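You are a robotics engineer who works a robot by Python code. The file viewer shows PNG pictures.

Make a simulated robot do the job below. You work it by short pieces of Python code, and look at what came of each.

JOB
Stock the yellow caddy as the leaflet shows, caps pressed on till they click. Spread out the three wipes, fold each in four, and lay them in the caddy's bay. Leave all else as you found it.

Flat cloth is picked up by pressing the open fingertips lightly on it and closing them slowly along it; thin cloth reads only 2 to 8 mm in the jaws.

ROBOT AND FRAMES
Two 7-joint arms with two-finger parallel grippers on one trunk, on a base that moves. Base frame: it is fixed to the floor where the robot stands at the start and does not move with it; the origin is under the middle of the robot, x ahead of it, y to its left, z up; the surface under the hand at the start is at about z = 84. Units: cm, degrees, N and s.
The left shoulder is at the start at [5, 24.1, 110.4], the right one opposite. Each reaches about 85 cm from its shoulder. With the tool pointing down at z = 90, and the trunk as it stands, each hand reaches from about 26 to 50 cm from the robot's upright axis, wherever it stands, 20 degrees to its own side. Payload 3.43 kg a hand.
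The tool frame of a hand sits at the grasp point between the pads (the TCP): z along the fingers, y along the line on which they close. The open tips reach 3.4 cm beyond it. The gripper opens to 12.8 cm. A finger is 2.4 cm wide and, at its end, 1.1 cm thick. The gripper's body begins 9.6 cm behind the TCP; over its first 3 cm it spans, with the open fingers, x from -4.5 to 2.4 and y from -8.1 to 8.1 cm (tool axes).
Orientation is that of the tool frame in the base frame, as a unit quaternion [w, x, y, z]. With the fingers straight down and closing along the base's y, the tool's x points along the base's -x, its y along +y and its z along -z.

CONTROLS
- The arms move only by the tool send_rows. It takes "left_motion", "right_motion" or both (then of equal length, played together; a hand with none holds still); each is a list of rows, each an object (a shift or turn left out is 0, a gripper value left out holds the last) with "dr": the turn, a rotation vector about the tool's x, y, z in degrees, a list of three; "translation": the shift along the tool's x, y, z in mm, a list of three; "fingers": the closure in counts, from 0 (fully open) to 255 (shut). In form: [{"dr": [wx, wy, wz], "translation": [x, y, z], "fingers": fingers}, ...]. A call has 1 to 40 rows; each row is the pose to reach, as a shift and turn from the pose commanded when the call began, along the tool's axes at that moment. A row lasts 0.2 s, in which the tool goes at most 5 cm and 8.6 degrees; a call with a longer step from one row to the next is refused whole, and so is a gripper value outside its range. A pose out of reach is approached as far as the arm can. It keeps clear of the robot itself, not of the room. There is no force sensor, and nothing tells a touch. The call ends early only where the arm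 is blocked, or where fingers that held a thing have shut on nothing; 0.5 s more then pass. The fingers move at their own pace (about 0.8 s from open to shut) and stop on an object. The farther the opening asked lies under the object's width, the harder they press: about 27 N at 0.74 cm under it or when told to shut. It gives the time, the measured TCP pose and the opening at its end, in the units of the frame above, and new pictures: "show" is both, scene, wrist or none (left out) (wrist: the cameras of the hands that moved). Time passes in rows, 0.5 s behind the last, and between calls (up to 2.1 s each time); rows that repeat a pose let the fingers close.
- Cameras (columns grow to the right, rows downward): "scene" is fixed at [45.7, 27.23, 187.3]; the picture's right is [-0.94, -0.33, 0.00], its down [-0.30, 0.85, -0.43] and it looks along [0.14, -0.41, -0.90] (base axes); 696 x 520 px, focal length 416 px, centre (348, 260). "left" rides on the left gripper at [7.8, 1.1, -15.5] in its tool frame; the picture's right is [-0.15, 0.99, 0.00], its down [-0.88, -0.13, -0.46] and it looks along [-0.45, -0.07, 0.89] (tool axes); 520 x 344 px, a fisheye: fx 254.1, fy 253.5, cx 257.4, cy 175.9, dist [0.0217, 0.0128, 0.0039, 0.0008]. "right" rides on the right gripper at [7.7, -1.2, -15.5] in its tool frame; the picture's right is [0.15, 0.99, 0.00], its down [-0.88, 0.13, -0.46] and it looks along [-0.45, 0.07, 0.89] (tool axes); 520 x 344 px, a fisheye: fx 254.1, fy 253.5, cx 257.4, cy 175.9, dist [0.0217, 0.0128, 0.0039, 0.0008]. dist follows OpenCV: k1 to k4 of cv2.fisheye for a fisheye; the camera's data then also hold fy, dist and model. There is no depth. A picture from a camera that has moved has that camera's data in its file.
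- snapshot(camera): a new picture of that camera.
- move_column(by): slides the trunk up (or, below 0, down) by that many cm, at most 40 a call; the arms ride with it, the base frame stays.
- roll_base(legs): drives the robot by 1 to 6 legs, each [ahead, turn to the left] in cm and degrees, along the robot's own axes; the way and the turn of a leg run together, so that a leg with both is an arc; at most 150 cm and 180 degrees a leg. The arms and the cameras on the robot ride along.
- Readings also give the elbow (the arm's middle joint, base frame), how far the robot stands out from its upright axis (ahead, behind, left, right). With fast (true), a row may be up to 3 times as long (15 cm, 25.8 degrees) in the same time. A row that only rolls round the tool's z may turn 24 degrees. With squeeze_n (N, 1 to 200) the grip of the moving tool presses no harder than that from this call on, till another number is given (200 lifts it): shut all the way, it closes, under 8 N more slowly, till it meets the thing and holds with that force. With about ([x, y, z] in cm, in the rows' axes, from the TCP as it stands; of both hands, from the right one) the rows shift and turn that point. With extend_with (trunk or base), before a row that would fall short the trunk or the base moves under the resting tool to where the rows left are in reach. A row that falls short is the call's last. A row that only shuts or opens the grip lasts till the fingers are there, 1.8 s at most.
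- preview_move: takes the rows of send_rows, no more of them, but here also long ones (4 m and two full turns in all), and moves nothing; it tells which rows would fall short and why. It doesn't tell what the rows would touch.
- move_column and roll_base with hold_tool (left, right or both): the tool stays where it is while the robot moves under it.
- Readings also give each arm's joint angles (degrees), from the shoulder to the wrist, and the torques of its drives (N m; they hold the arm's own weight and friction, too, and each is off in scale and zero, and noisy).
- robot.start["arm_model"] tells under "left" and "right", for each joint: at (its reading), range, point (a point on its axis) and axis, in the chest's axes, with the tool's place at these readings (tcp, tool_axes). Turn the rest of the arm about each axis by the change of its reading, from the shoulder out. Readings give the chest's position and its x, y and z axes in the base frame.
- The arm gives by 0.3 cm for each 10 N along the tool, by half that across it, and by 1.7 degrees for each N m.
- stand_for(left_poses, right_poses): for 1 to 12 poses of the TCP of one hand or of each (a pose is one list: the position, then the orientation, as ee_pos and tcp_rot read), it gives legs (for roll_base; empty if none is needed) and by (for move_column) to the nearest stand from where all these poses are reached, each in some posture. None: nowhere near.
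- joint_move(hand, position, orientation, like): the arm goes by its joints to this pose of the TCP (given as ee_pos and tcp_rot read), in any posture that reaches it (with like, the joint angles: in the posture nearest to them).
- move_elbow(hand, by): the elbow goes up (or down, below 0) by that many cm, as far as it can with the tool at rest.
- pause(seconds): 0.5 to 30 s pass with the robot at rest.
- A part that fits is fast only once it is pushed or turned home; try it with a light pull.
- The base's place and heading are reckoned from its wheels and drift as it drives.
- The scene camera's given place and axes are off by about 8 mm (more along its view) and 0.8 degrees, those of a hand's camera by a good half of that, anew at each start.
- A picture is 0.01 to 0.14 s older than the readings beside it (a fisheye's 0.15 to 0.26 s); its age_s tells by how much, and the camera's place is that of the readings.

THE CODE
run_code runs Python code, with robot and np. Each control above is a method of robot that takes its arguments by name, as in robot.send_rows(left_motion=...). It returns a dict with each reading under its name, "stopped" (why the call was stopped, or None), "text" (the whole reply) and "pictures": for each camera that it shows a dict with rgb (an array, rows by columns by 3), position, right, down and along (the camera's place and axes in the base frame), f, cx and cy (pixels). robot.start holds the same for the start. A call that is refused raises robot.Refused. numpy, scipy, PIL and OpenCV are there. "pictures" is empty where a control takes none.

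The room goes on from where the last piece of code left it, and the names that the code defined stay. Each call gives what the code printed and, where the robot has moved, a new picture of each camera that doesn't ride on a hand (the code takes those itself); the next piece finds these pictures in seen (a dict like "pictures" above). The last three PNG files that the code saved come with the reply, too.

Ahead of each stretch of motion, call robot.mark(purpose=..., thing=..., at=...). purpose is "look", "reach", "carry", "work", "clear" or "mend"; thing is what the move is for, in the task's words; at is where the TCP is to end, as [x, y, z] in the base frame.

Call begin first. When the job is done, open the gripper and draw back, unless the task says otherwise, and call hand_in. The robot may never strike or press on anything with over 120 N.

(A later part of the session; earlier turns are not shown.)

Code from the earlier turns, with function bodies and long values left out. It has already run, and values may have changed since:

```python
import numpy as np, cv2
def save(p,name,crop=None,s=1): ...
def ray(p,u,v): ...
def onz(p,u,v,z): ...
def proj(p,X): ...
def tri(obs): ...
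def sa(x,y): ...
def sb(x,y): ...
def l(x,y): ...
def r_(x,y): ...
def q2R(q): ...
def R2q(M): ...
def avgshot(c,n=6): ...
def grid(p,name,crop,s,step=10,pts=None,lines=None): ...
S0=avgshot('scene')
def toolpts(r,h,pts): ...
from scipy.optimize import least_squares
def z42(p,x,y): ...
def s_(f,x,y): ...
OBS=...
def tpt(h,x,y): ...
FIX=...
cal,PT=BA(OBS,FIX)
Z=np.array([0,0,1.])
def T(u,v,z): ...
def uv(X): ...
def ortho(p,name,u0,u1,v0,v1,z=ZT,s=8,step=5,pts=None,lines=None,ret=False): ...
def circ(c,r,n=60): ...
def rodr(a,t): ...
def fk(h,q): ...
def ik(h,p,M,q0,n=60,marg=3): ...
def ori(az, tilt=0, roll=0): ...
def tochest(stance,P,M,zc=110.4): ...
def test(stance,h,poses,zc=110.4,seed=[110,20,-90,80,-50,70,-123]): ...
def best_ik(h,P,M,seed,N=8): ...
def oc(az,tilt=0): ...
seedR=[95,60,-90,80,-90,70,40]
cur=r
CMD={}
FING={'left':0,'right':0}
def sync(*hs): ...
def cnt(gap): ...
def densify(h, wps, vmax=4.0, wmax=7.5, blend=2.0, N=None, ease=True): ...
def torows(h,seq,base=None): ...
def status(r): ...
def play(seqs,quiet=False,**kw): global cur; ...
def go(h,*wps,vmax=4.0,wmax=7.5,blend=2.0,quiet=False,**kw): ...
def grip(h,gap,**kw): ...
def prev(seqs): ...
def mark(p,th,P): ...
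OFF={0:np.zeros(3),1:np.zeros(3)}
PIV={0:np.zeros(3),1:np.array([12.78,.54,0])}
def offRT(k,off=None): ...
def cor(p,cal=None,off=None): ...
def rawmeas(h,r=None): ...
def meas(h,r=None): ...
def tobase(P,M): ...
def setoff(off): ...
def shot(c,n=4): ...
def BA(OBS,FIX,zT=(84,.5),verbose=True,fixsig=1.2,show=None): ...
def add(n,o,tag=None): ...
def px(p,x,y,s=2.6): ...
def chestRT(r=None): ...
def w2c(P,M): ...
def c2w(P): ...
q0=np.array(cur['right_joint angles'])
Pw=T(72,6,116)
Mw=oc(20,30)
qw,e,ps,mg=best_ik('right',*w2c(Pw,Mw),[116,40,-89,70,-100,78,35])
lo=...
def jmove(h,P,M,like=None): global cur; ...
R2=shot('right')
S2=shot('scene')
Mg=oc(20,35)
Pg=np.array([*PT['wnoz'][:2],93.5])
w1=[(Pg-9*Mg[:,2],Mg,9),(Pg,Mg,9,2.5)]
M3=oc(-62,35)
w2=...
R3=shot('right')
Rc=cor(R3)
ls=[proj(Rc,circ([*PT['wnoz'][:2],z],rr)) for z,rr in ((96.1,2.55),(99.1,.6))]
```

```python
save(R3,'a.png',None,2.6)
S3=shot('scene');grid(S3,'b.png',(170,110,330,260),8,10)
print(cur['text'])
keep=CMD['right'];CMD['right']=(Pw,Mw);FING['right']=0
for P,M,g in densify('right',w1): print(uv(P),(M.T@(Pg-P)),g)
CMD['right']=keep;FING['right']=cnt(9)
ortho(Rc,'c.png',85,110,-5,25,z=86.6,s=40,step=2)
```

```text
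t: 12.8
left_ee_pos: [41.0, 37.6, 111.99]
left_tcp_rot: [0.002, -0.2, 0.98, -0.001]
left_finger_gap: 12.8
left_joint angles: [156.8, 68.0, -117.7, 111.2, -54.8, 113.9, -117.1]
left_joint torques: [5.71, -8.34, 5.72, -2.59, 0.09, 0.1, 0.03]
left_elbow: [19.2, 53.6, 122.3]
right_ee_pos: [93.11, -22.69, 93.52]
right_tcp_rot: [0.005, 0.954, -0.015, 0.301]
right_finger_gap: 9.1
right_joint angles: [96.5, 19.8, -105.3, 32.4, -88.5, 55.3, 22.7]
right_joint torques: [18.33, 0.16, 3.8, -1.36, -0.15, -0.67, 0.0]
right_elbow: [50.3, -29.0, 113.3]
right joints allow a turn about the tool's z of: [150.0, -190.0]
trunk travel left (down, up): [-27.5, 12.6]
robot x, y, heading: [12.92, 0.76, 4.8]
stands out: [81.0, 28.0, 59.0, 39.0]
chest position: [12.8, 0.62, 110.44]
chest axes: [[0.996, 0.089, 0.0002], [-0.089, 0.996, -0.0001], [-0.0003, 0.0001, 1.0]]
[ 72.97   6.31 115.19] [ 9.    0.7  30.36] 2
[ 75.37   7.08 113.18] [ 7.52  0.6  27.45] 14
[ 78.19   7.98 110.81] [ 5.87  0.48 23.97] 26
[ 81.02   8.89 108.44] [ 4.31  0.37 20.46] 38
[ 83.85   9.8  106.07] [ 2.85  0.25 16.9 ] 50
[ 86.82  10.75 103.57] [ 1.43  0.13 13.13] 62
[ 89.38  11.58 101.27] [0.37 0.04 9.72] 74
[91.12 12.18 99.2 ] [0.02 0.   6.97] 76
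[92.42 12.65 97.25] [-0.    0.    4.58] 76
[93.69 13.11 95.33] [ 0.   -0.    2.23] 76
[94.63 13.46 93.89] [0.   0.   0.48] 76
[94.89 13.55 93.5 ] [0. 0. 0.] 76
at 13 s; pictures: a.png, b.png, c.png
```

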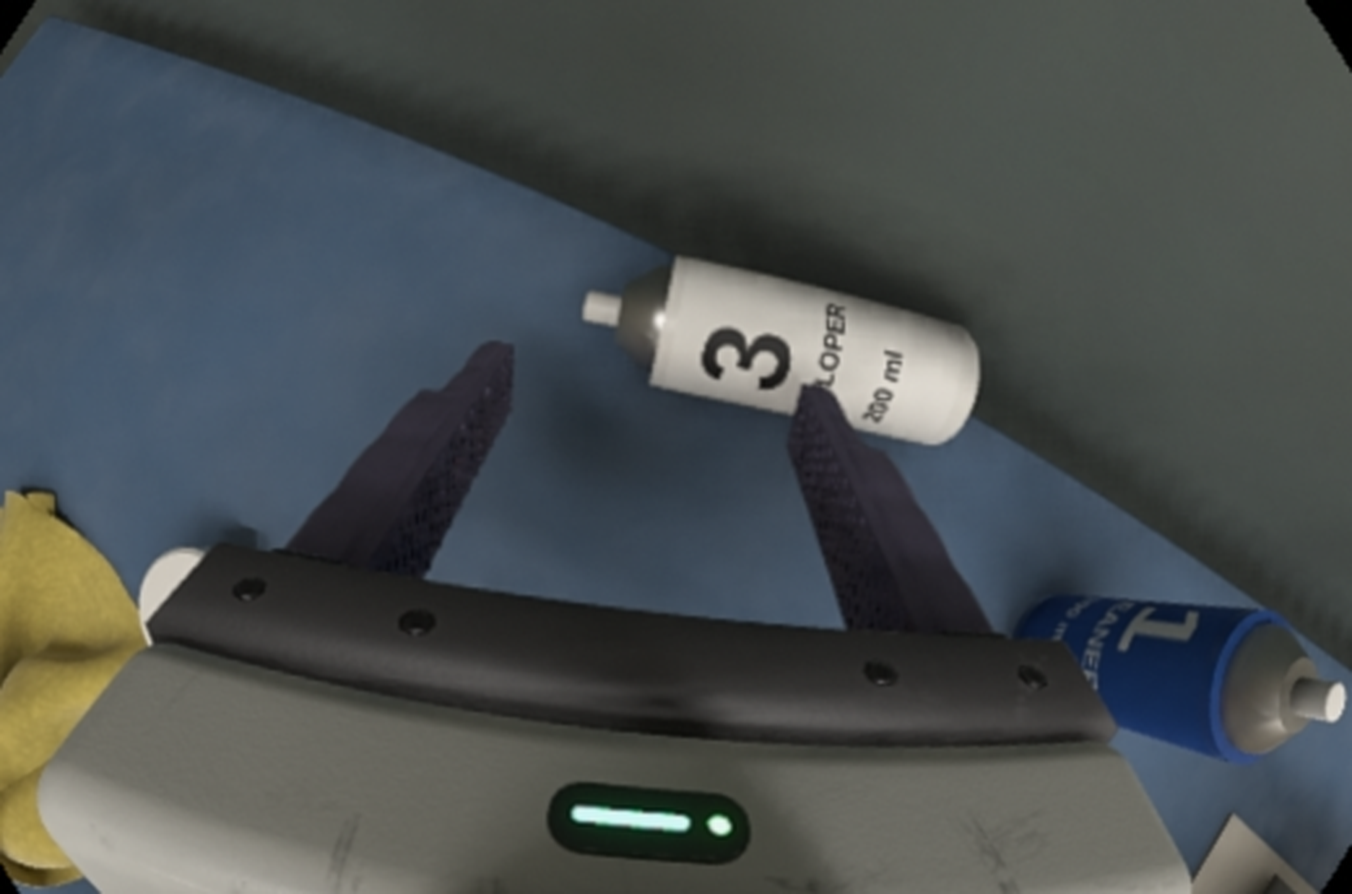

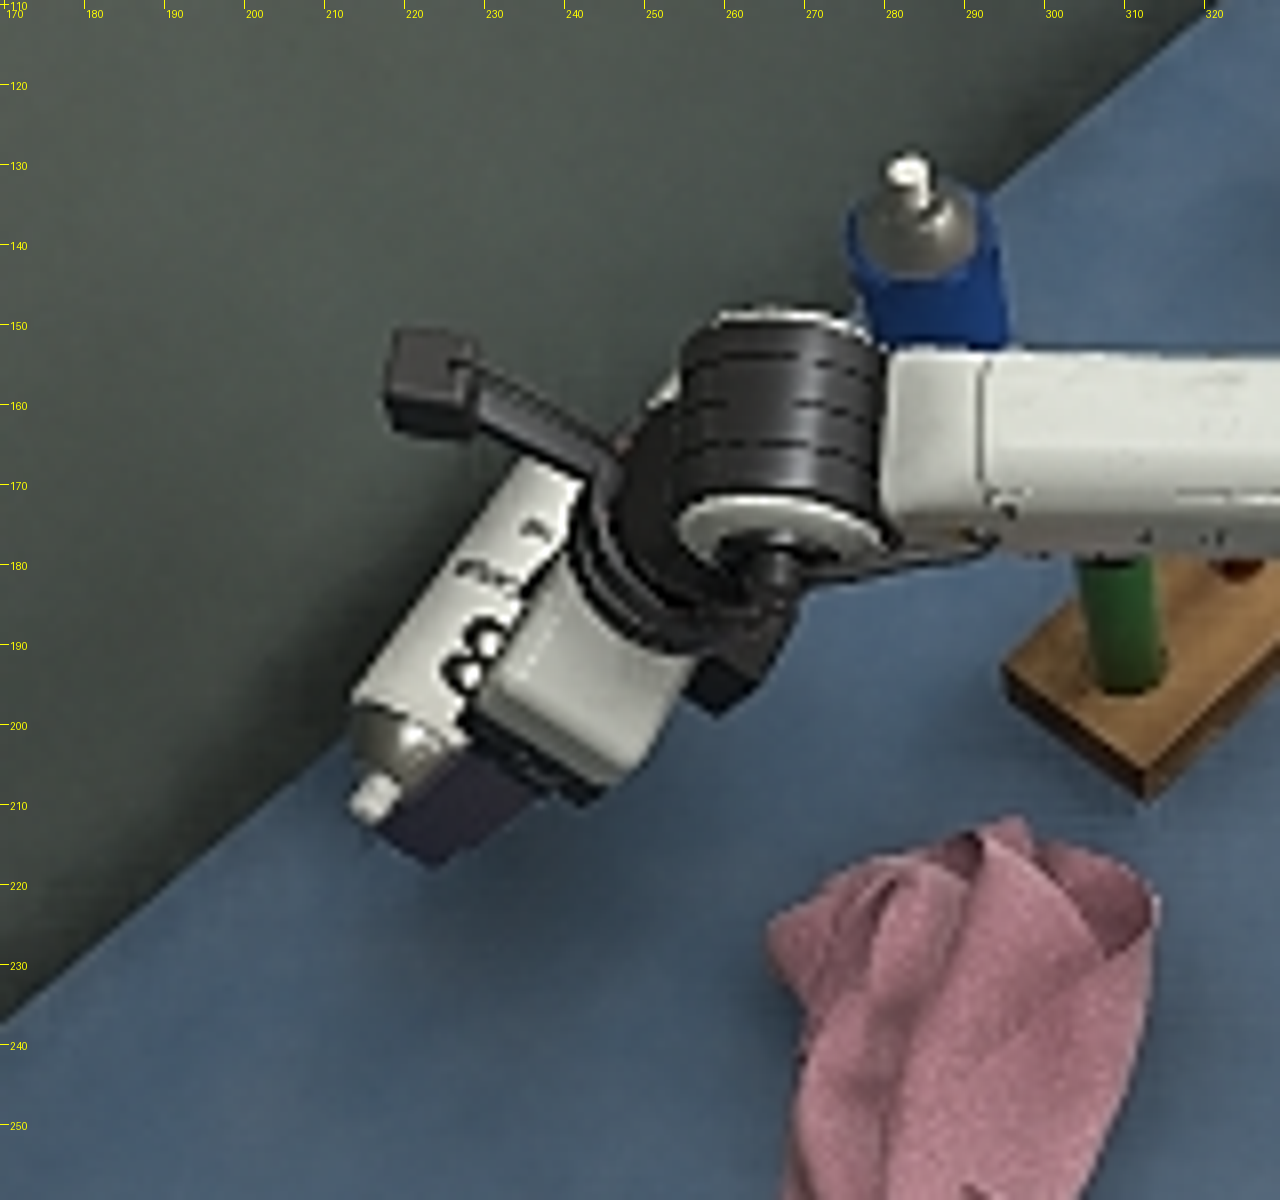

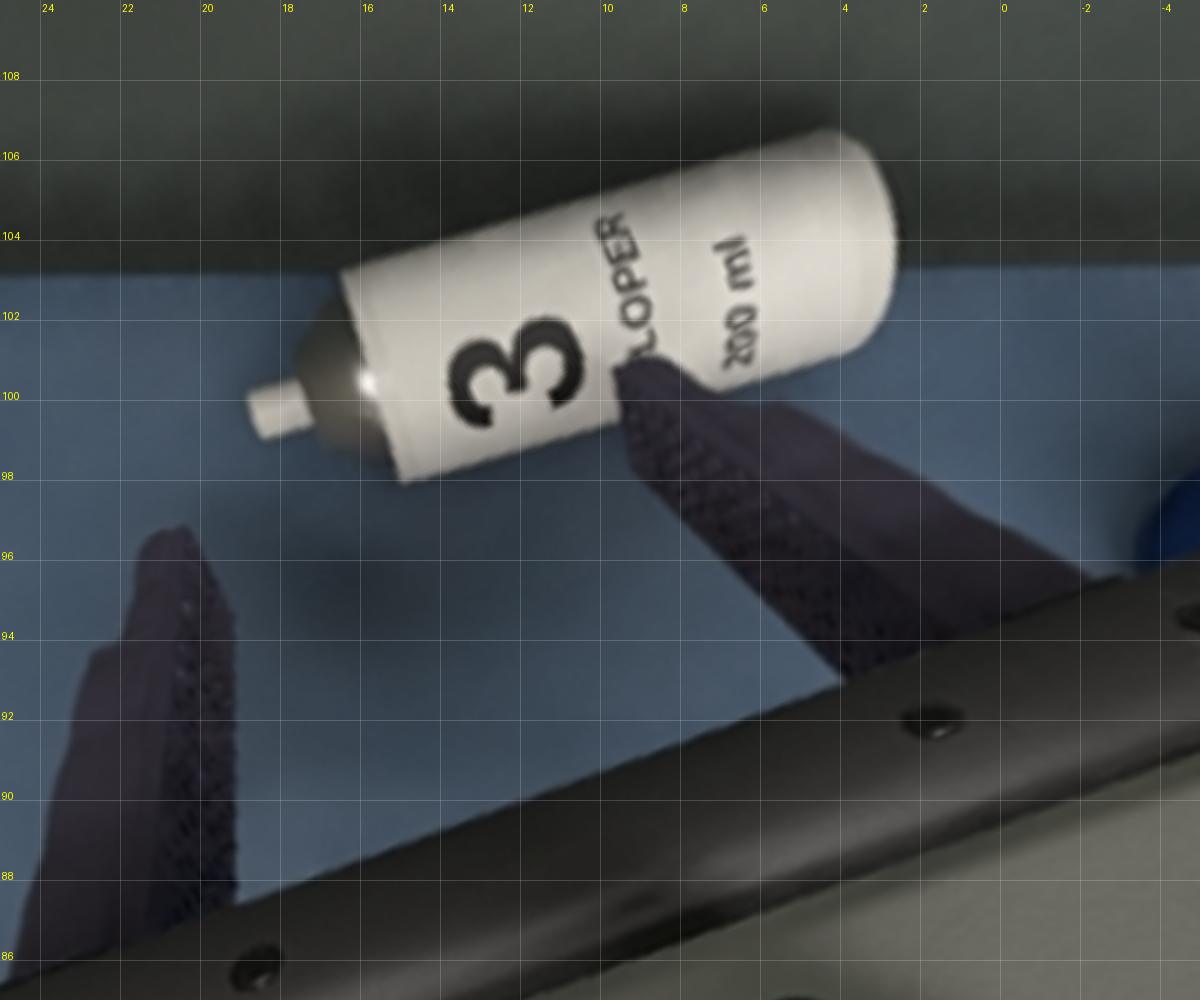

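```python
Sc=cor(S3)
print('wall',[uv(onz(Sc,x/2-.5,y/2-.5,0)) for x,y in ((275,843),(80,1036))])
R3b=shot('right');print('moved?',np.abs(R3b['rgb'].astype(int)-R3['rgb']).mean())
def canlines(p,B,a,r=2.55):
    a=np.array(a)/np.linalg.norm(a);e1=np.cross(a,[.3,.2,1]);e1/=np.linalg.norm(e1);e2=np.cross(a,e1);t=np.linspace(0,2*np.pi,50)
    return [proj(p,B+a*s+rr*(np.outer(np.cos(t),e1)+np.outer(np.sin(t),e2))) for s,rr in ((0,r),(12.05,r),(15.05,.6))]
az=106.3;ax=T(np.cos(np.radians(az)),np.sin(np.radians(az)),0);Bw=T(103.85,4.15,86.63)
grid(R3b,'a.png',(200,70,400,200),6.5,10,lines=canlines(cor(R3b),Bw,ax))
def lyingM(ax,lean):
    n=np.cross(ax,Z);z=n*np.sin(np.radians(lean))-Z*np.cos(np.radians(lean));return np.array([ax,np.cross(z,ax),z]).T
ps_={}
for lean in (26,30):
    M=lyingM(ax,lean);ps_['g%d'%lean]=(Bw+ax*10-2.7*M[:,2],M);ps_['p%d'%lean]=(Bw+ax*10-12*M[:,2],M)
ps_['up']=(T(88,17,94.3),oc(30,90));ps_['up2']=(T(88,17,102),oc(35,80));ps_['re']=(T(91,18,93.5),oc(30,35))
for hd in (46,52): print(hd);test((11.64,5.2,hd),'right',ps_,seed=[95,40,-90,40,-90,60,-40])
```

```text
wall [array([105.3 ,  88.82,   0.  ]), array([105.02, 134.44,   0.  ])]
moved? 3.7867397137745975
46
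g26      err 0.0 [  92.   40. -100.   25.  -89.   63.  -74.] elbow z 111 margin 23
p26      err 0.0 [103.  52. -97.  50. -98.  74. -62.] elbow z 115 margin 41
g30      err 0.0 [  92.   47. -100.   39.  -95.   59.  -65.] elbow z 111 margin 37
p30      err 0.0 [ 106.   57. -104.   61.  -99.   69.  -55.] elbow z 115 margin 43
up       err 0.0 [  77.   74. -105.  104.  -31.  -54.  -58.] elbow z 108 margin 40
up2      err 0.0 [  17.   54.   -1.  109. -161.   46.   37.] elbow z 94 margin 3
re       err 0.0 [  94.   61.  -91.   76. -108.   63.   35.] elbow z 111 margin 52
52
g26      err 0.0 [  88.   56.  -87.   41. -102.   66.  -67.] elbow z 110 margin 39
p26      err 0.0 [ 105.   64.  -98.   59. -101.   76.  -59.] elbow z 114 margin 39
g30      err 0.0 [  98.   60. -108.   50.  -94.   57.  -60.] elbow z 112 margin 39
p30      err 0.0 [ 105.   69.  -99.   68. -104.   73.  -54.] elbow z 114 margin 42
up       err 0.0 [ 109.   80. -142.  108.  -32.  -58.  -50.] elbow z 111 margin 5
up2      err 1.5 [ 143.   97. -144.  113. -161.   37.   70.] elbow z 108 margin 3
re       err 0.0 [  98.   72.  -96.   82. -108.   63.   37.] elbow z 112 margin 51
at 13 s; pictures: a.png
```

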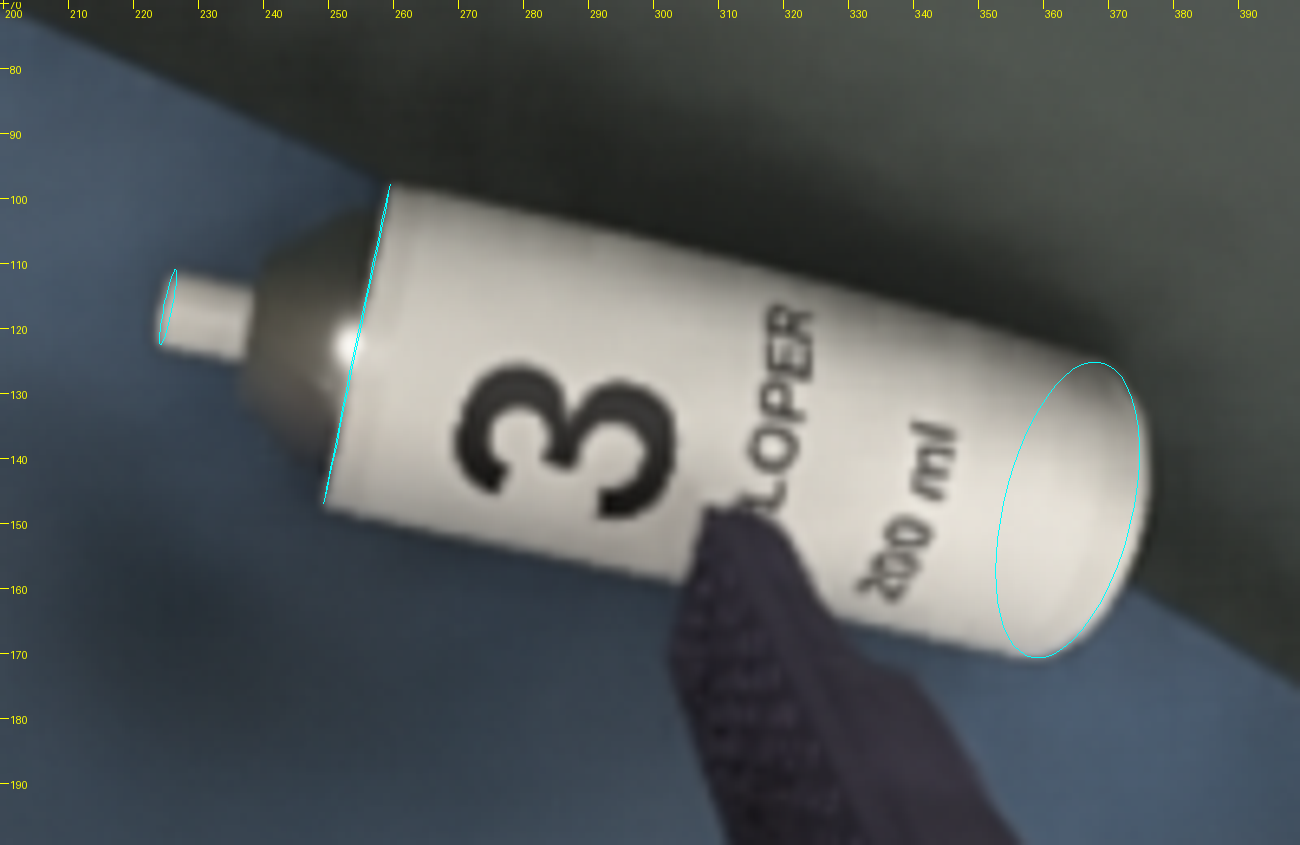

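```python
def lyingM(ax,alpha,beta):
    n=np.cross(ax,Z);a,b=np.radians([alpha,beta]);w=n*np.sin(b)-Z*np.cos(b)
    z=np.cos(a)*w-np.sin(a)*ax;x=np.cos(a)*ax+np.sin(a)*w;return np.array([x,np.cross(z,x),z]).T
Ml=lyingM(ax,30,22);Ax=Bw+ax*9.8
Pl=Ax-2.7*Ml[:,2]
ps_={'g':(Pl,Ml),'p':(Pl-7*Ml[:,2],Ml),'mid':(T(88,9,104),ori(20,25,180+60)),'up':(T(72,32,108),oc(50,60)),'up2':(T(72,32,108),oc(70,60))}
for hd in (64,70): print(hd);test((11.64,5.2,hd),'right',ps_,seed=[95,40,-90,40,-90,60,-40])
ps_={'h3/%d'%a:(T(54.4,-63.2,95.2)-2.4*T(np.cos(np.radians(a)),np.sin(np.radians(a)),0),oc(a,60)) for a in(-15,-30,-45,-60)}
for hd in (27,15): print(hd);test((11.64,5.2,hd),'right',ps_,seed=seedR)
tips=np.array([[x,y,3.4] for x in(-1.2,1.2) for y in(-3.5,3.5)]);print(uv(Pl+tips@Ml.T))
print(uv(ori(20,25,240).T),uv(ori(20,25,120).T),uv(Ml.T))
```

```text
64
g        err 0.0 [  86.   57.  -89.   37. -126.   84.  -54.] elbow z 109 margin 31
p        err 0.0 [ 102.   58. -107.   47. -117.   91.  -48.] elbow z 113 margin 24
mid      err 0.0 [ 36. 109. -26.  90. -89.  81.  95.] elbow z 119 margin 34
up       err 0.0 [  94.   88.  -74.  128. -126.   70.   57.] elbow z 111 margin 16
up2      err 0.0 [  96.   96.  -77.  120. -102.   51.   24.] elbow z 111 margin 24
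70
g        err 0.0 [  97.   69. -109.   46. -116.   82.  -50.] elbow z 111 margin 33
p        err 0.0 [ 108.   70. -112.   55. -118.   92.  -47.] elbow z 114 margin 23
mid      err 0.0 [ 67. 111. -49.  92. -95.  88.  93.] elbow z 115 margin 27
up       err 0.0 [ 106.   99.  -83.  131. -125.   72.   55.] elbow z 110 margin 13
up2      err 0.0 [ 107.  106.  -84.  123. -101.   54.   21.] elbow z 109 margin 21
27
h3/-15   err 0.0 [  33.  141. -117.   96. -103.  -43.   45.] elbow z 129 margin 6
h3/-30   err 2.2 [ 167.  144.  -71.  104. -138.   96.  -27.] elbow z 87 margin 3
h3/-45   err 3.0 [  49.  144.  -97.  115. -161.   32.  113.] elbow z 126 margin 3
h3/-60   err 0.0 [  51.  144.  -94.  121. -156.   47.  117.] elbow z 125 margin 3
15
h3/-15   err 0.0 [ 89. 141. -96. 101. -70.  25. -23.] elbow z 111 margin 6
h3/-30   err 0.0 [  88.  141.  -96.  113. -125.   27.   39.] elbow z 111 margin 6
h3/-45   err 0.0 [  86.  136.  -96.  120. -148.   46.   72.] elbow z 112 margin 11
h3/-60   err 0.0 [  66.  126.  -86.  121. -152.   63.   99.] elbow z 117 margin 12
[[ 98.38  11.31  85.31]
 [104.61  13.13  87.94]
 [ 98.23  13.43  84.2 ]
 [104.45  15.26  86.82]]
[[ 0.72 -0.66  0.21]
 [-0.57 -0.74 -0.37]
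 [ 0.4   0.14 -0.91]] [[ 0.13  0.97  0.21]
 [ 0.91 -0.2   0.37]
 [ 0.4   0.14 -0.91]] [[-0.06  0.88 -0.46]
 [ 0.89  0.26  0.37]
 [ 0.45 -0.39 -0.8 ]]
at 13 s; pictures: none, as the robot has not moved
```

```python
Pm=T(88,10,102);Mm=ori(20,25,125)
P0,M0=CMD['right']
w=[(P0-3*M0[:,2],M0,None,1.5),(Pm,Mm,7.5,2.0)]
sq=densify('right',w,wmax=8);r=prev({'right':sq})
assert 'every row' in r['text']
mark('mend','white can',Pm)
play({'right':sq})
cur=robot.roll_base(legs=[[0,39]],hold_tool='right');STN=2;OFF[2]=OFF[1].copy();PIV[2]=PIV[1].copy()
print(cur['text']);sync()
R4=shot('right');save(R4,'a.png',None,2.6)
```

```text
11 rows: every row is in reach
t 15.6 stopped None
  left [ 24.05  50.03 111.97] err [ 0.04  0.04 -0.03] 0.3deg gap 12.8 [ 157.   68. -118.  111.  -55.  114. -117.]
  right [ 88.03  10.06 101.97] err [ 0.03  0.06 -0.03] 0.2deg gap 7.39 [ 109.   29. -104.   50.  -86.   75.  -27.]
t: 21.9
left_ee_pos: [10.89, 47.08, 111.96]
left_tcp_rot: [0.001, -0.522, 0.853, 0.0]
left_finger_gap: 12.8
left_joint angles: [158.5, 67.5, -119.7, 110.8, -54.3, 113.6, -117.5]
left_joint torques: [5.75, -8.64, 6.04, -2.97, 0.09, 0.1, 0.05]
left_elbow: [-16.1, 45.3, 122.4]
right_ee_pos: [85.68, -22.61, 101.99]
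right_tcp_rot: [0.101, 0.871, 0.441, 0.19]
right_finger_gap: 7.39
right_joint angles: [133.1, 98.6, -101.8, 91.6, -111.2, 100.5, -22.5]
right_joint torques: [4.11, -9.35, 6.33, 1.15, -0.16, -0.37, -0.05]
right_elbow: [53.8, -36.2, 108.1]
trunk travel left (down, up): [-27.4, 12.7]
robot x, y, heading: [12.86, 0.75, 44.8]
stands out: [40.0, 28.0, 59.0, 74.0]
chest position: [12.78, 0.6, 110.26]
chest axes: [[0.7109, 0.7033, 0.0], [-0.7033, 0.7109, 0.0], [0.0, 0.0, 1.0]]
at 22 s; pictures: scene, a.png
```

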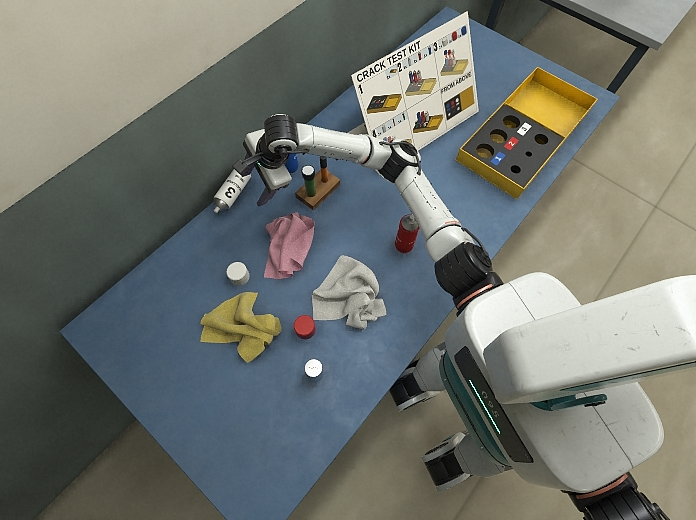

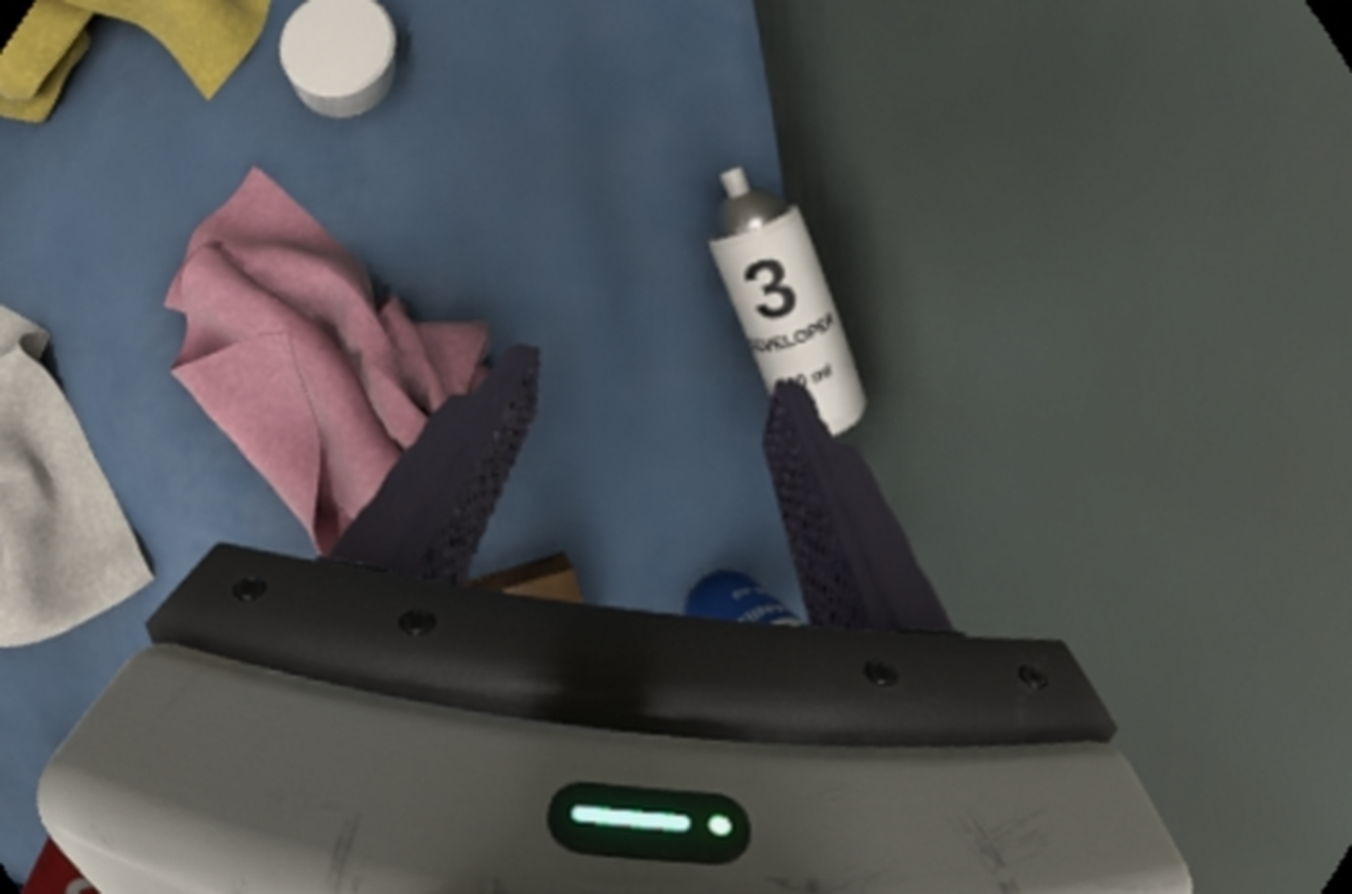

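```python
for n,(x,y) in dict(wcap=(338,46),yel2=(209,99),pink=(254,166)).items(): add(n,px(R4,x,y))
add('lnoz',(R3b,224.6,116.8));add('lnoz',px(R4,731,172))
BA(OBS,FIX,show=['wcap','lnoz','yel2','pink'])
grid(R4,'a.png',(240,50,360,180),8,10,lines=canlines(cor(R4),Bw,ax))
Pp=Pl-5*Ml[:,2]
sq=densify('right',[(Pl-9*Ml[:,2],Ml,7.2,2.0),(Pp,Ml,7.2,1.3)]);r=prev({'right':sq})
assert 'every row' in r['text']
mark('mend','white can',Pp)
play({'right':sq})
R5=shot('right');grid(R5,'b.png',(160,60,360,260),6,10,lines=canlines(cor(R5),Bw,ax))
```

```text
{'scene': array([-0.71,  0.31, -0.19,  1.41, -0.18,  0.76]), 'left': array([-0.64, -0.06, -0.34,  0.37,  0.04,  0.94]), 'right': array([-0.57, -0.03, -0.06,  0.45,  0.1 , -0.36])} {0: array([0., 0., 0.]), 1: array([-0.01, -0.17,  0.02]), 2: array([-0.  , -0.12, -0.47])} {'T': 84.15, 'cap': 87.6, 'foam': 88.23, 'noz': 99.15} cost 30.602616350195618
wcap [81.15 27.14 87.59] [[-0.3, 0.0], [-0.2, 0.1], [0.5, 0.6], [-0.1, -0.4]]
yel2 [74.25 27.18 84.06] [[0.0, -0.1], [-0.1, 0.7], [0.0, 0.1], [-0.3, -0.0]]
pink [76.12 23.18 84.19] [[-0.0, 0.1], [0.2, 0.2], [-0.4, 0.5], [0.4, 0.2]]
lnoz [99.74 18.77 86.18] [[-0.1, -0.1], [-0.1, 0.2]]
12 rows: every row is in reach
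t 24.6 stopped None
  left [ -7.11  47.77 111.96] err [-0.01 -0.02  0.  ] 0.0deg gap 12.8 [ 158.   68. -120.  111.  -54.  114. -118.]
  right [97.63 16.52 92.86] err [ 0.01 -0.03  0.05] 0.1deg gap 7.11 [ 105.   62. -116.   48. -113.   87.  -48.]
at 25 s; pictures: scene, a.png, b.png
```

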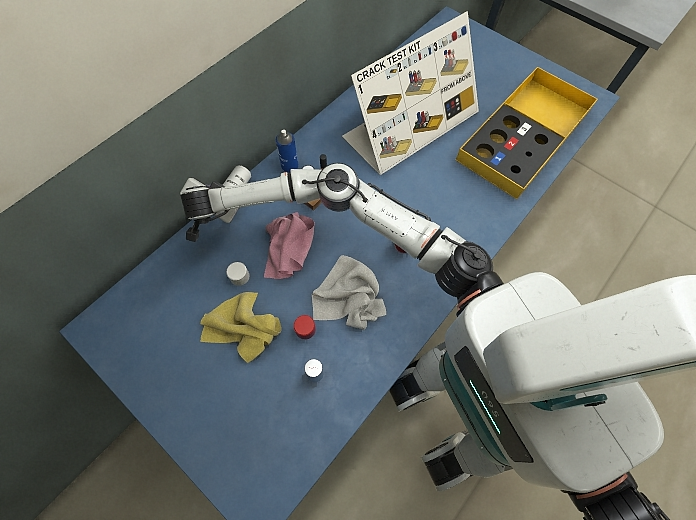

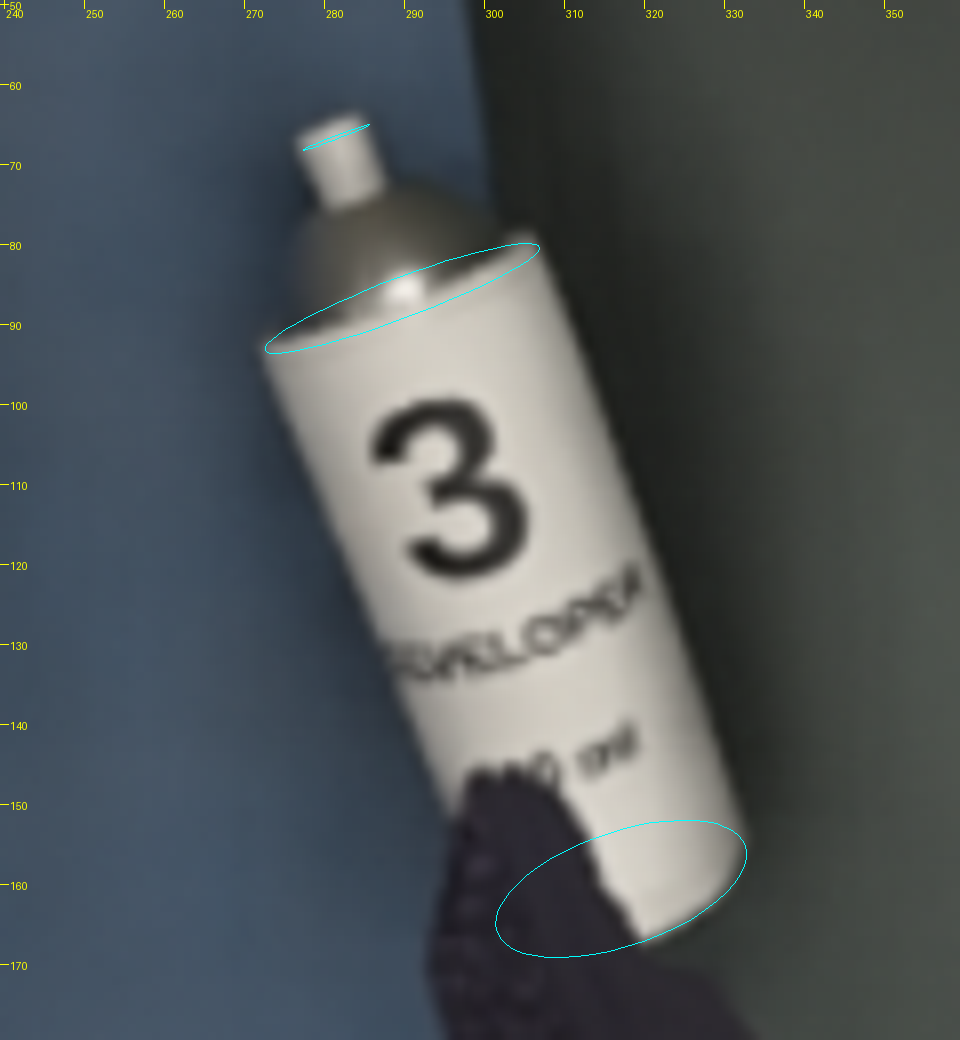

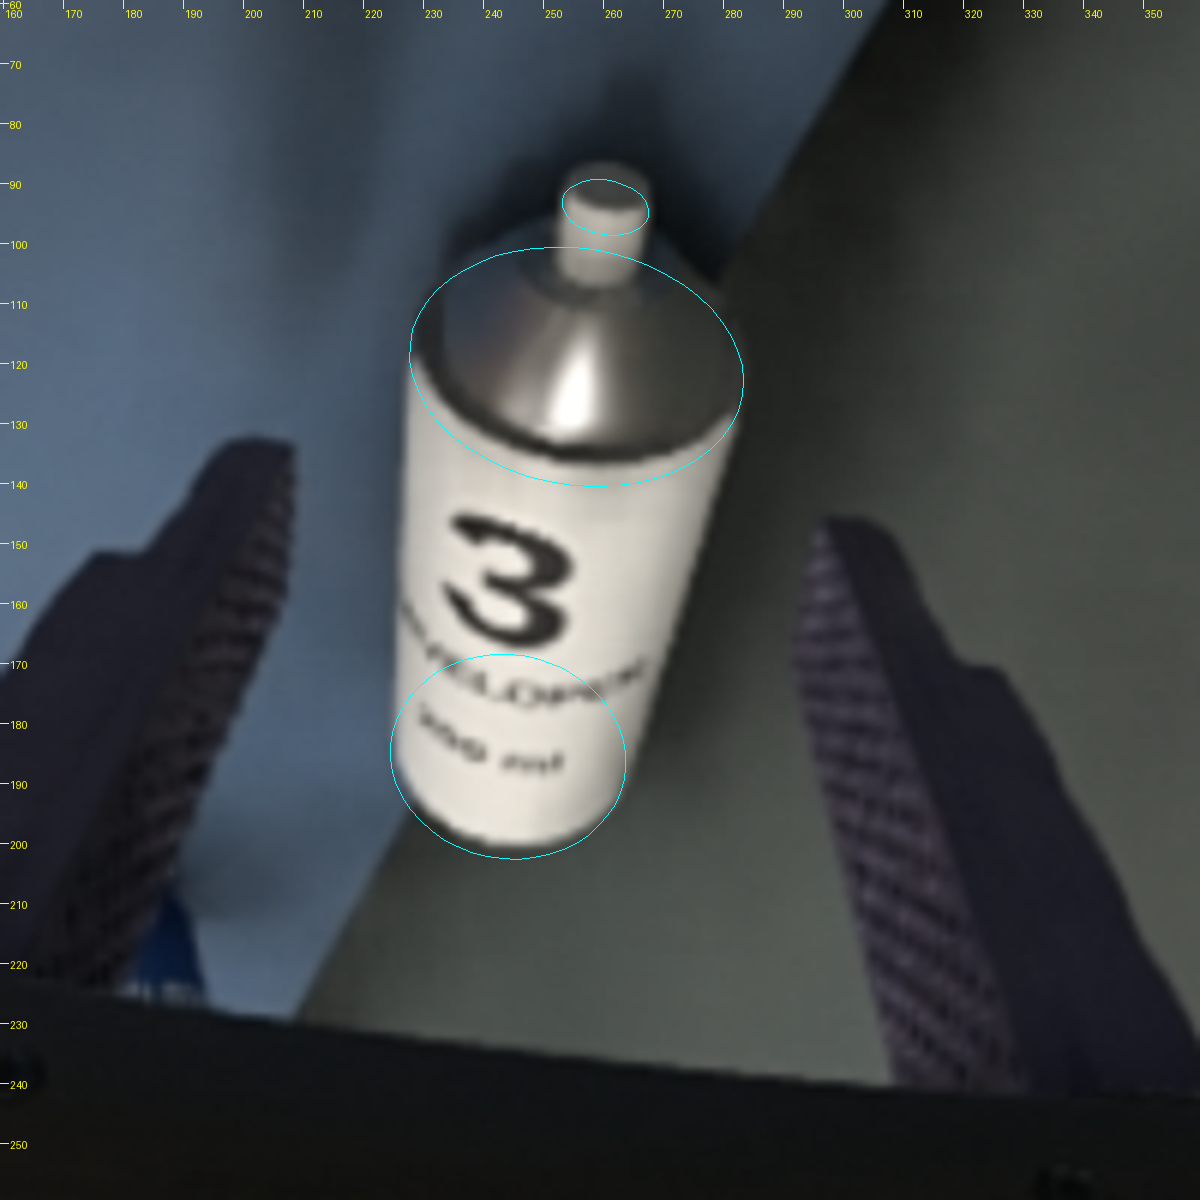

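```python
add('lnoz',(R5,260.2,90.4))
BA(OBS,FIX,show=['lnoz'])
from scipy.ndimage import map_coordinates
def polyd(poly,pts):
    a=poly[:-1];b=poly[1:];pts=np.atleast_2d(pts);ab=b-a
    t=np.clip(((pts[:,None]-a)*ab).sum(2)/np.maximum((ab*ab).sum(1),1e-9),0,1);d=pts[:,None]-(a+t[...,None]*ab)
    dist=np.linalg.norm(d,axis=2);i=dist.argmin(1);k=np.arange(len(pts))
    return dist[k,i]*np.sign(ab[i,0]*d[k,i,1]-ab[i,1]*d[k,i,0])
def ring(B,a,s,r,n=90):
    e1=np.cross(a,[.3,.2,.1]);e1/=np.linalg.norm(e1);e2=np.cross(a,e1);t=np.linspace(0,2*np.pi,n)
    return B+a*s+r*(np.outer(np.cos(t),e1)+np.outer(np.sin(t),e2))
def linedist(p,u,v,B,a):
    o,d=ray(p,u,v);n=np.cross(d,a);return abs((o-B)@n)/np.linalg.norm(n)
g6=lambda x,y:(160+x/6-.5,60+y/6-.5); g8=lambda x,y:(240+x/8-.5,50+y/8-.5); g65=lambda x,y:(200+x/6.5-.5,70+y/6.5-.5)
D=[(cor(R5),[g6(406,400),g6(393,720),g6(727,470),g6(645,730)],[g6(470,428),g6(590,464),g6(690,449)],[g6(440,825),g6(515,848),g6(590,822)],(260.2,90.4)),
(cor(R4),[g8(272,380),g8(440,780),g8(548,270),g8(738,800)],[g8(330,335),g8(450,290)],[g8(700,912)],(280.7,65.6)),
(cor(R3b),[g65(340,513),g65(670,580),g65(410,186),g65(1080,345)],[g65(358,340)],[g65(1150,470),g65(1105,620)],(224.6,116.8))]
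def rs(x):
    B=T(*x[:3]);a=T(np.cos(x[3]),np.sin(x[3]),0);r=[]
    for p,side,top,bot,nz in D:
        r+=[(linedist(p,*q,B,a)-x[4])*10 for q in side]
        r+=list(polyd(proj(p,ring(B,a,x[5],x[4])),top))+list(polyd(proj(p,ring(B,a,0,x[4])),bot))+list(proj(p,B+a*x[6])-nz)
    return r
s=least_squares(rs,[103.85,4.15,86.6,np.radians(106.3),2.55,12.05,15.05]);print(s.x,np.degrees(s.x[3]),s.fun)
```

```text
{'scene': array([-0.72,  0.31, -0.18,  1.41, -0.19,  0.74]), 'left': array([-0.65, -0.06, -0.33,  0.37,  0.04,  0.94]), 'right': array([-0.56, -0.03, -0.05,  0.45,  0.11, -0.36])} {0: array([0., 0., 0.]), 1: array([-0.01, -0.17,  0.02]), 2: array([ 0.02, -0.14, -0.47])} {'T': 84.13, 'cap': 87.58, 'foam': 88.22, 'noz': 99.14} cost 30.686499186135798
lnoz [99.68 18.73 86.33] [[-0.1, -0.0], [-0.1, 0.2], [0.1, 0.0]]
[104.23   3.9   86.23   1.86   2.65  12.45  15.49] 106.83636138967205 [-0.39  0.13  0.9   0.18 -0.22 -0.32  0.48 -0.19 -0.5  -1.1   0.23 -0.54 -0.38 -0.79 -0.04  0.35 -0.28 -0.3  -1.08 -0.1   0.45  0.68  0.88 -0.42
 -0.06  0.51  0.31  1.09  0.3  -0.11]
at 25 s; pictures: none, as the robot has not moved
```

```python
az=106.7;ax=T(np.cos(np.radians(az)),np.sin(np.radians(az)),0);Bw=T(104.12,4.0,86.38)
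Ml=lyingM(ax,30,22);Ax=Bw+ax*9.9;Pl=Ax-2.7*Ml[:,2]
mark('mend','white can',Pl)
go('right',(Pl-3*Ml[:,2],Ml,6.4,1.0),(Pl,Ml,6.4,0.7))
R6=shot('right');grid(R6,'a.png',(160,60,360,260),6,10,lines=canlines(cor(R6),Bw,ax))
print(cur['right_joint torques'])
```

```text
t 26.5 stopped None
  left [ -7.16  47.77 111.95] err [-0.09 -0.01 -0.01] 0.0deg gap 12.8 [ 158.   68. -120.  111.  -54.  114. -118.]
  right [99.93 14.6  88.86] err [-0.12  0.08  0.31] 0.2deg gap 6.38 [  98.   61. -115.   41. -111.   79.  -51.]
[9.31, -1.26, 3.31, -1.88, -0.17, -0.03, -0.07]
at 26 s; pictures: scene, a.png
```

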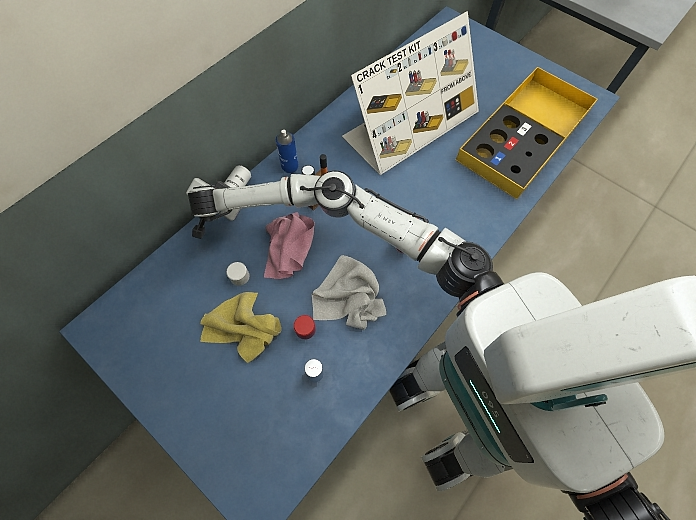

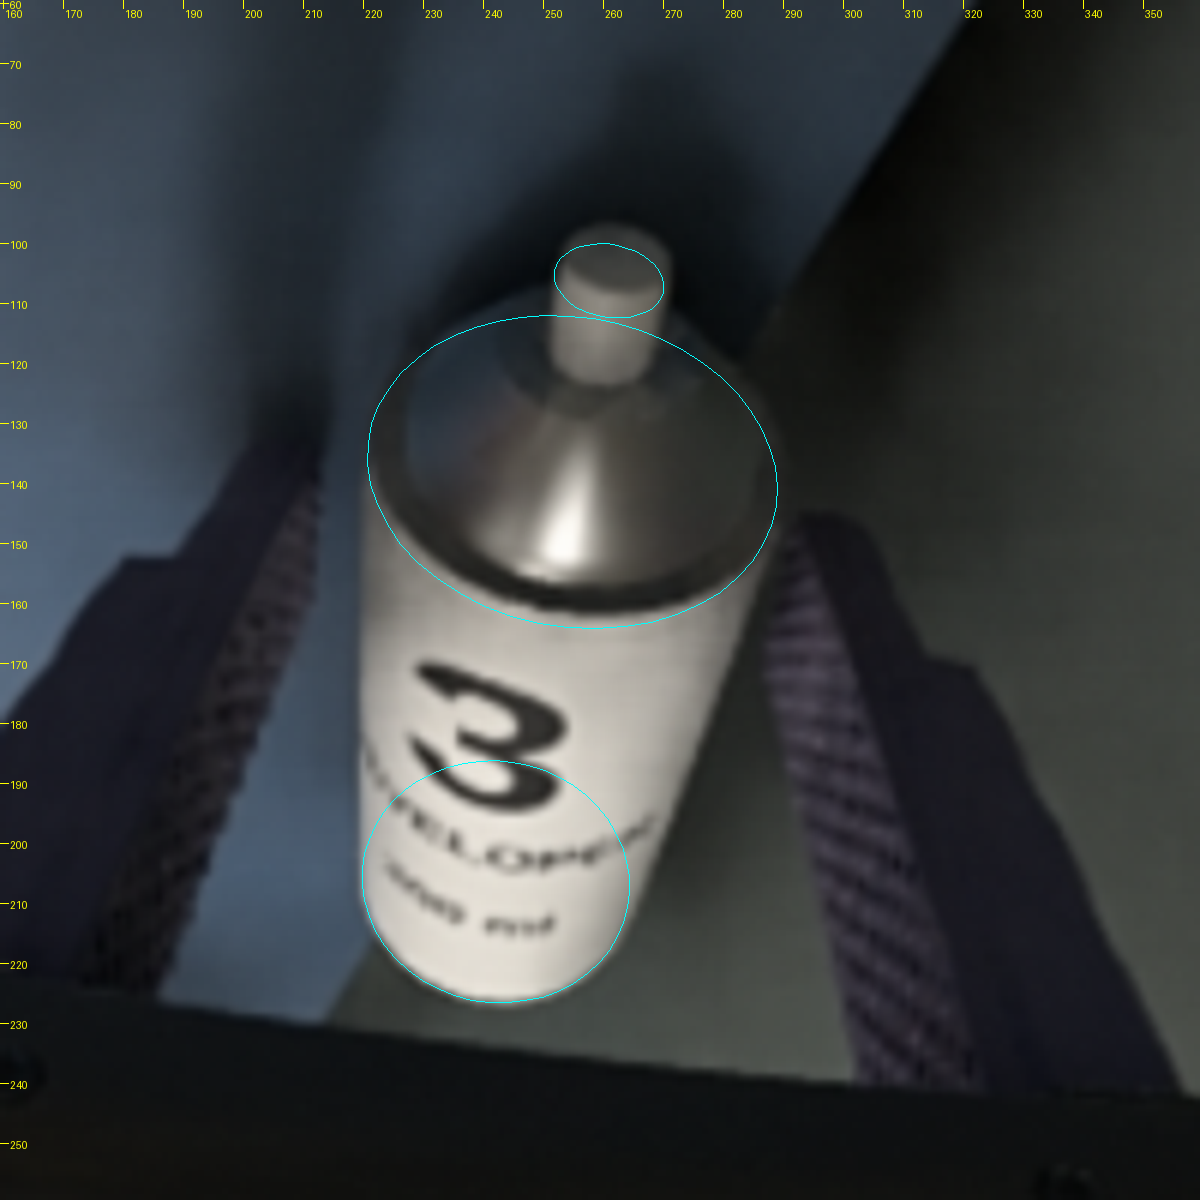

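```python
grip('right',0)
R7=shot('right');grid(R7,'a.png',(160,60,360,260),6,10,lines=canlines(cor(R7),Bw,ax))
Mc=Ml.T  # can frame in tool
axT=Ml.T@ax;print('axis in tool',axT)
w=[(Pl+T(-1.5,0,3),Ml,None,1.2),(T(88,22,104),lyingM(ax,30,22),None,2.5),(T(68,26,112),oc(62,60),None,3)]
sq=densify('right',w);prev({'right':sq});
```

```text
t 27.7 stopped None
  left [ -7.15  47.76 111.94] err [-0.08 -0.01 -0.02] 0.0deg gap 12.8 [ 158.   68. -120.  111.  -54.  114. -118.]
  right [99.97 14.56 88.73] err [-0.08  0.03  0.18] 0.2deg gap 5.12 [  98.   61. -115.   41. -111.   79.  -50.]
axis in tool [ 0.87  0.   -0.5 ]
25 rows: every row is in reach
at 28 s; pictures: scene, a.png
```

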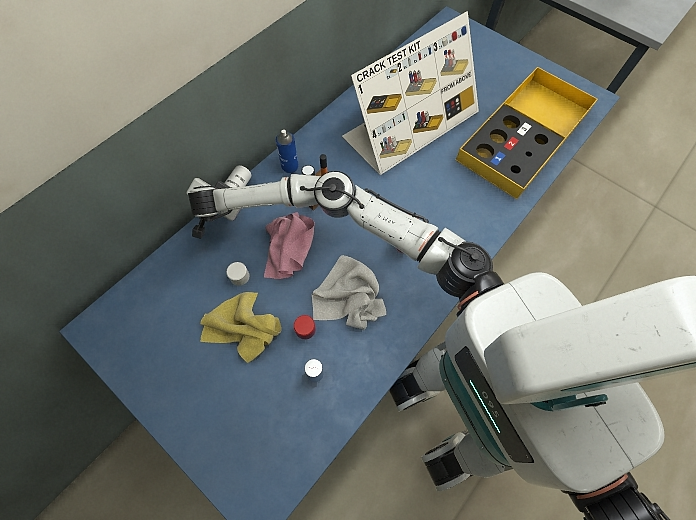

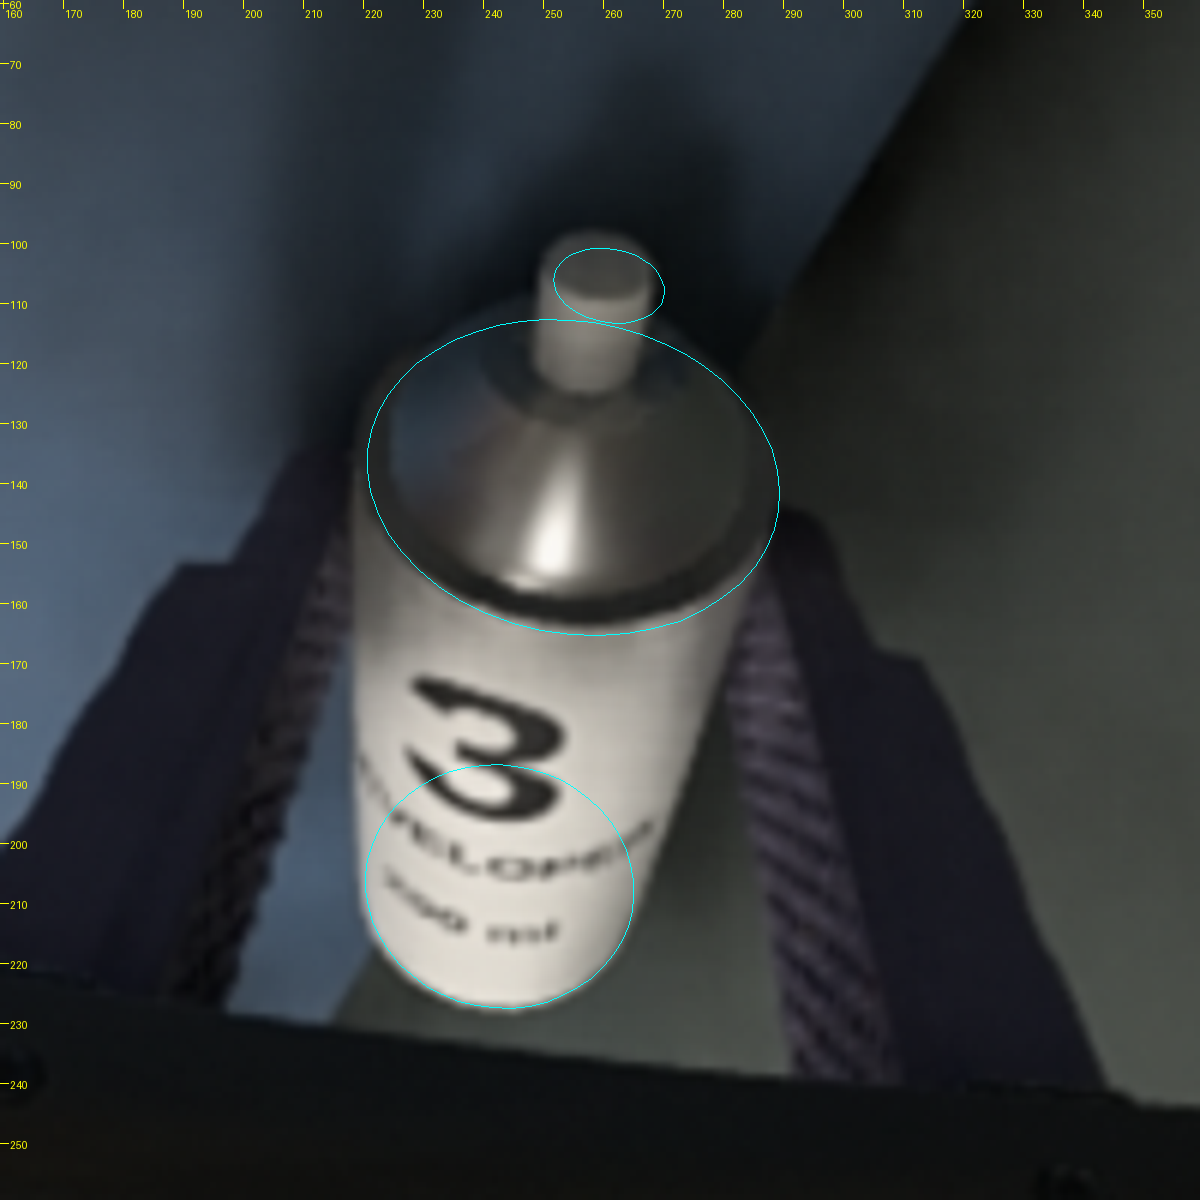

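```python
mark('carry','white can',T(68,26,112))
play({'right':sq})
R8=shot('right')
def held(p,Bt,at):
    P,M=p['tool'];Rz,t=offRT(p['st']);return Rz@(P+M@Bt)+t,Rz@M@at
P,M=meas('right',None)
Rz,t=offRT(2);P7=Rz@R7['tool'][0]+t;M7=Rz@R7['tool'][1]
BT=M7.T@(Bw-P7);AT=M7.T@ax;print(BT,AT)
grid(R8,'a.png',(160,60,360,260),6,10,lines=canlines(cor(R8),*held(R8,BT,AT)))
```

```text
t 33.0 stopped None
  left [ -7.07  47.77 111.97] err [-0.    0.    0.01] 0.1deg gap 12.8 [ 158.   68. -120.  111.  -54.  114. -118.]
  right [ 68.01  25.97 112.01] err [ 0.01 -0.03  0.01] 0.3deg gap 5.1 [ 137.  105.  -96.  134. -104.   76.   34.]
[-8.53  0.    7.83] [ 0.87 -0.   -0.5 ]
at 33 s; pictures: scene, a.png
```

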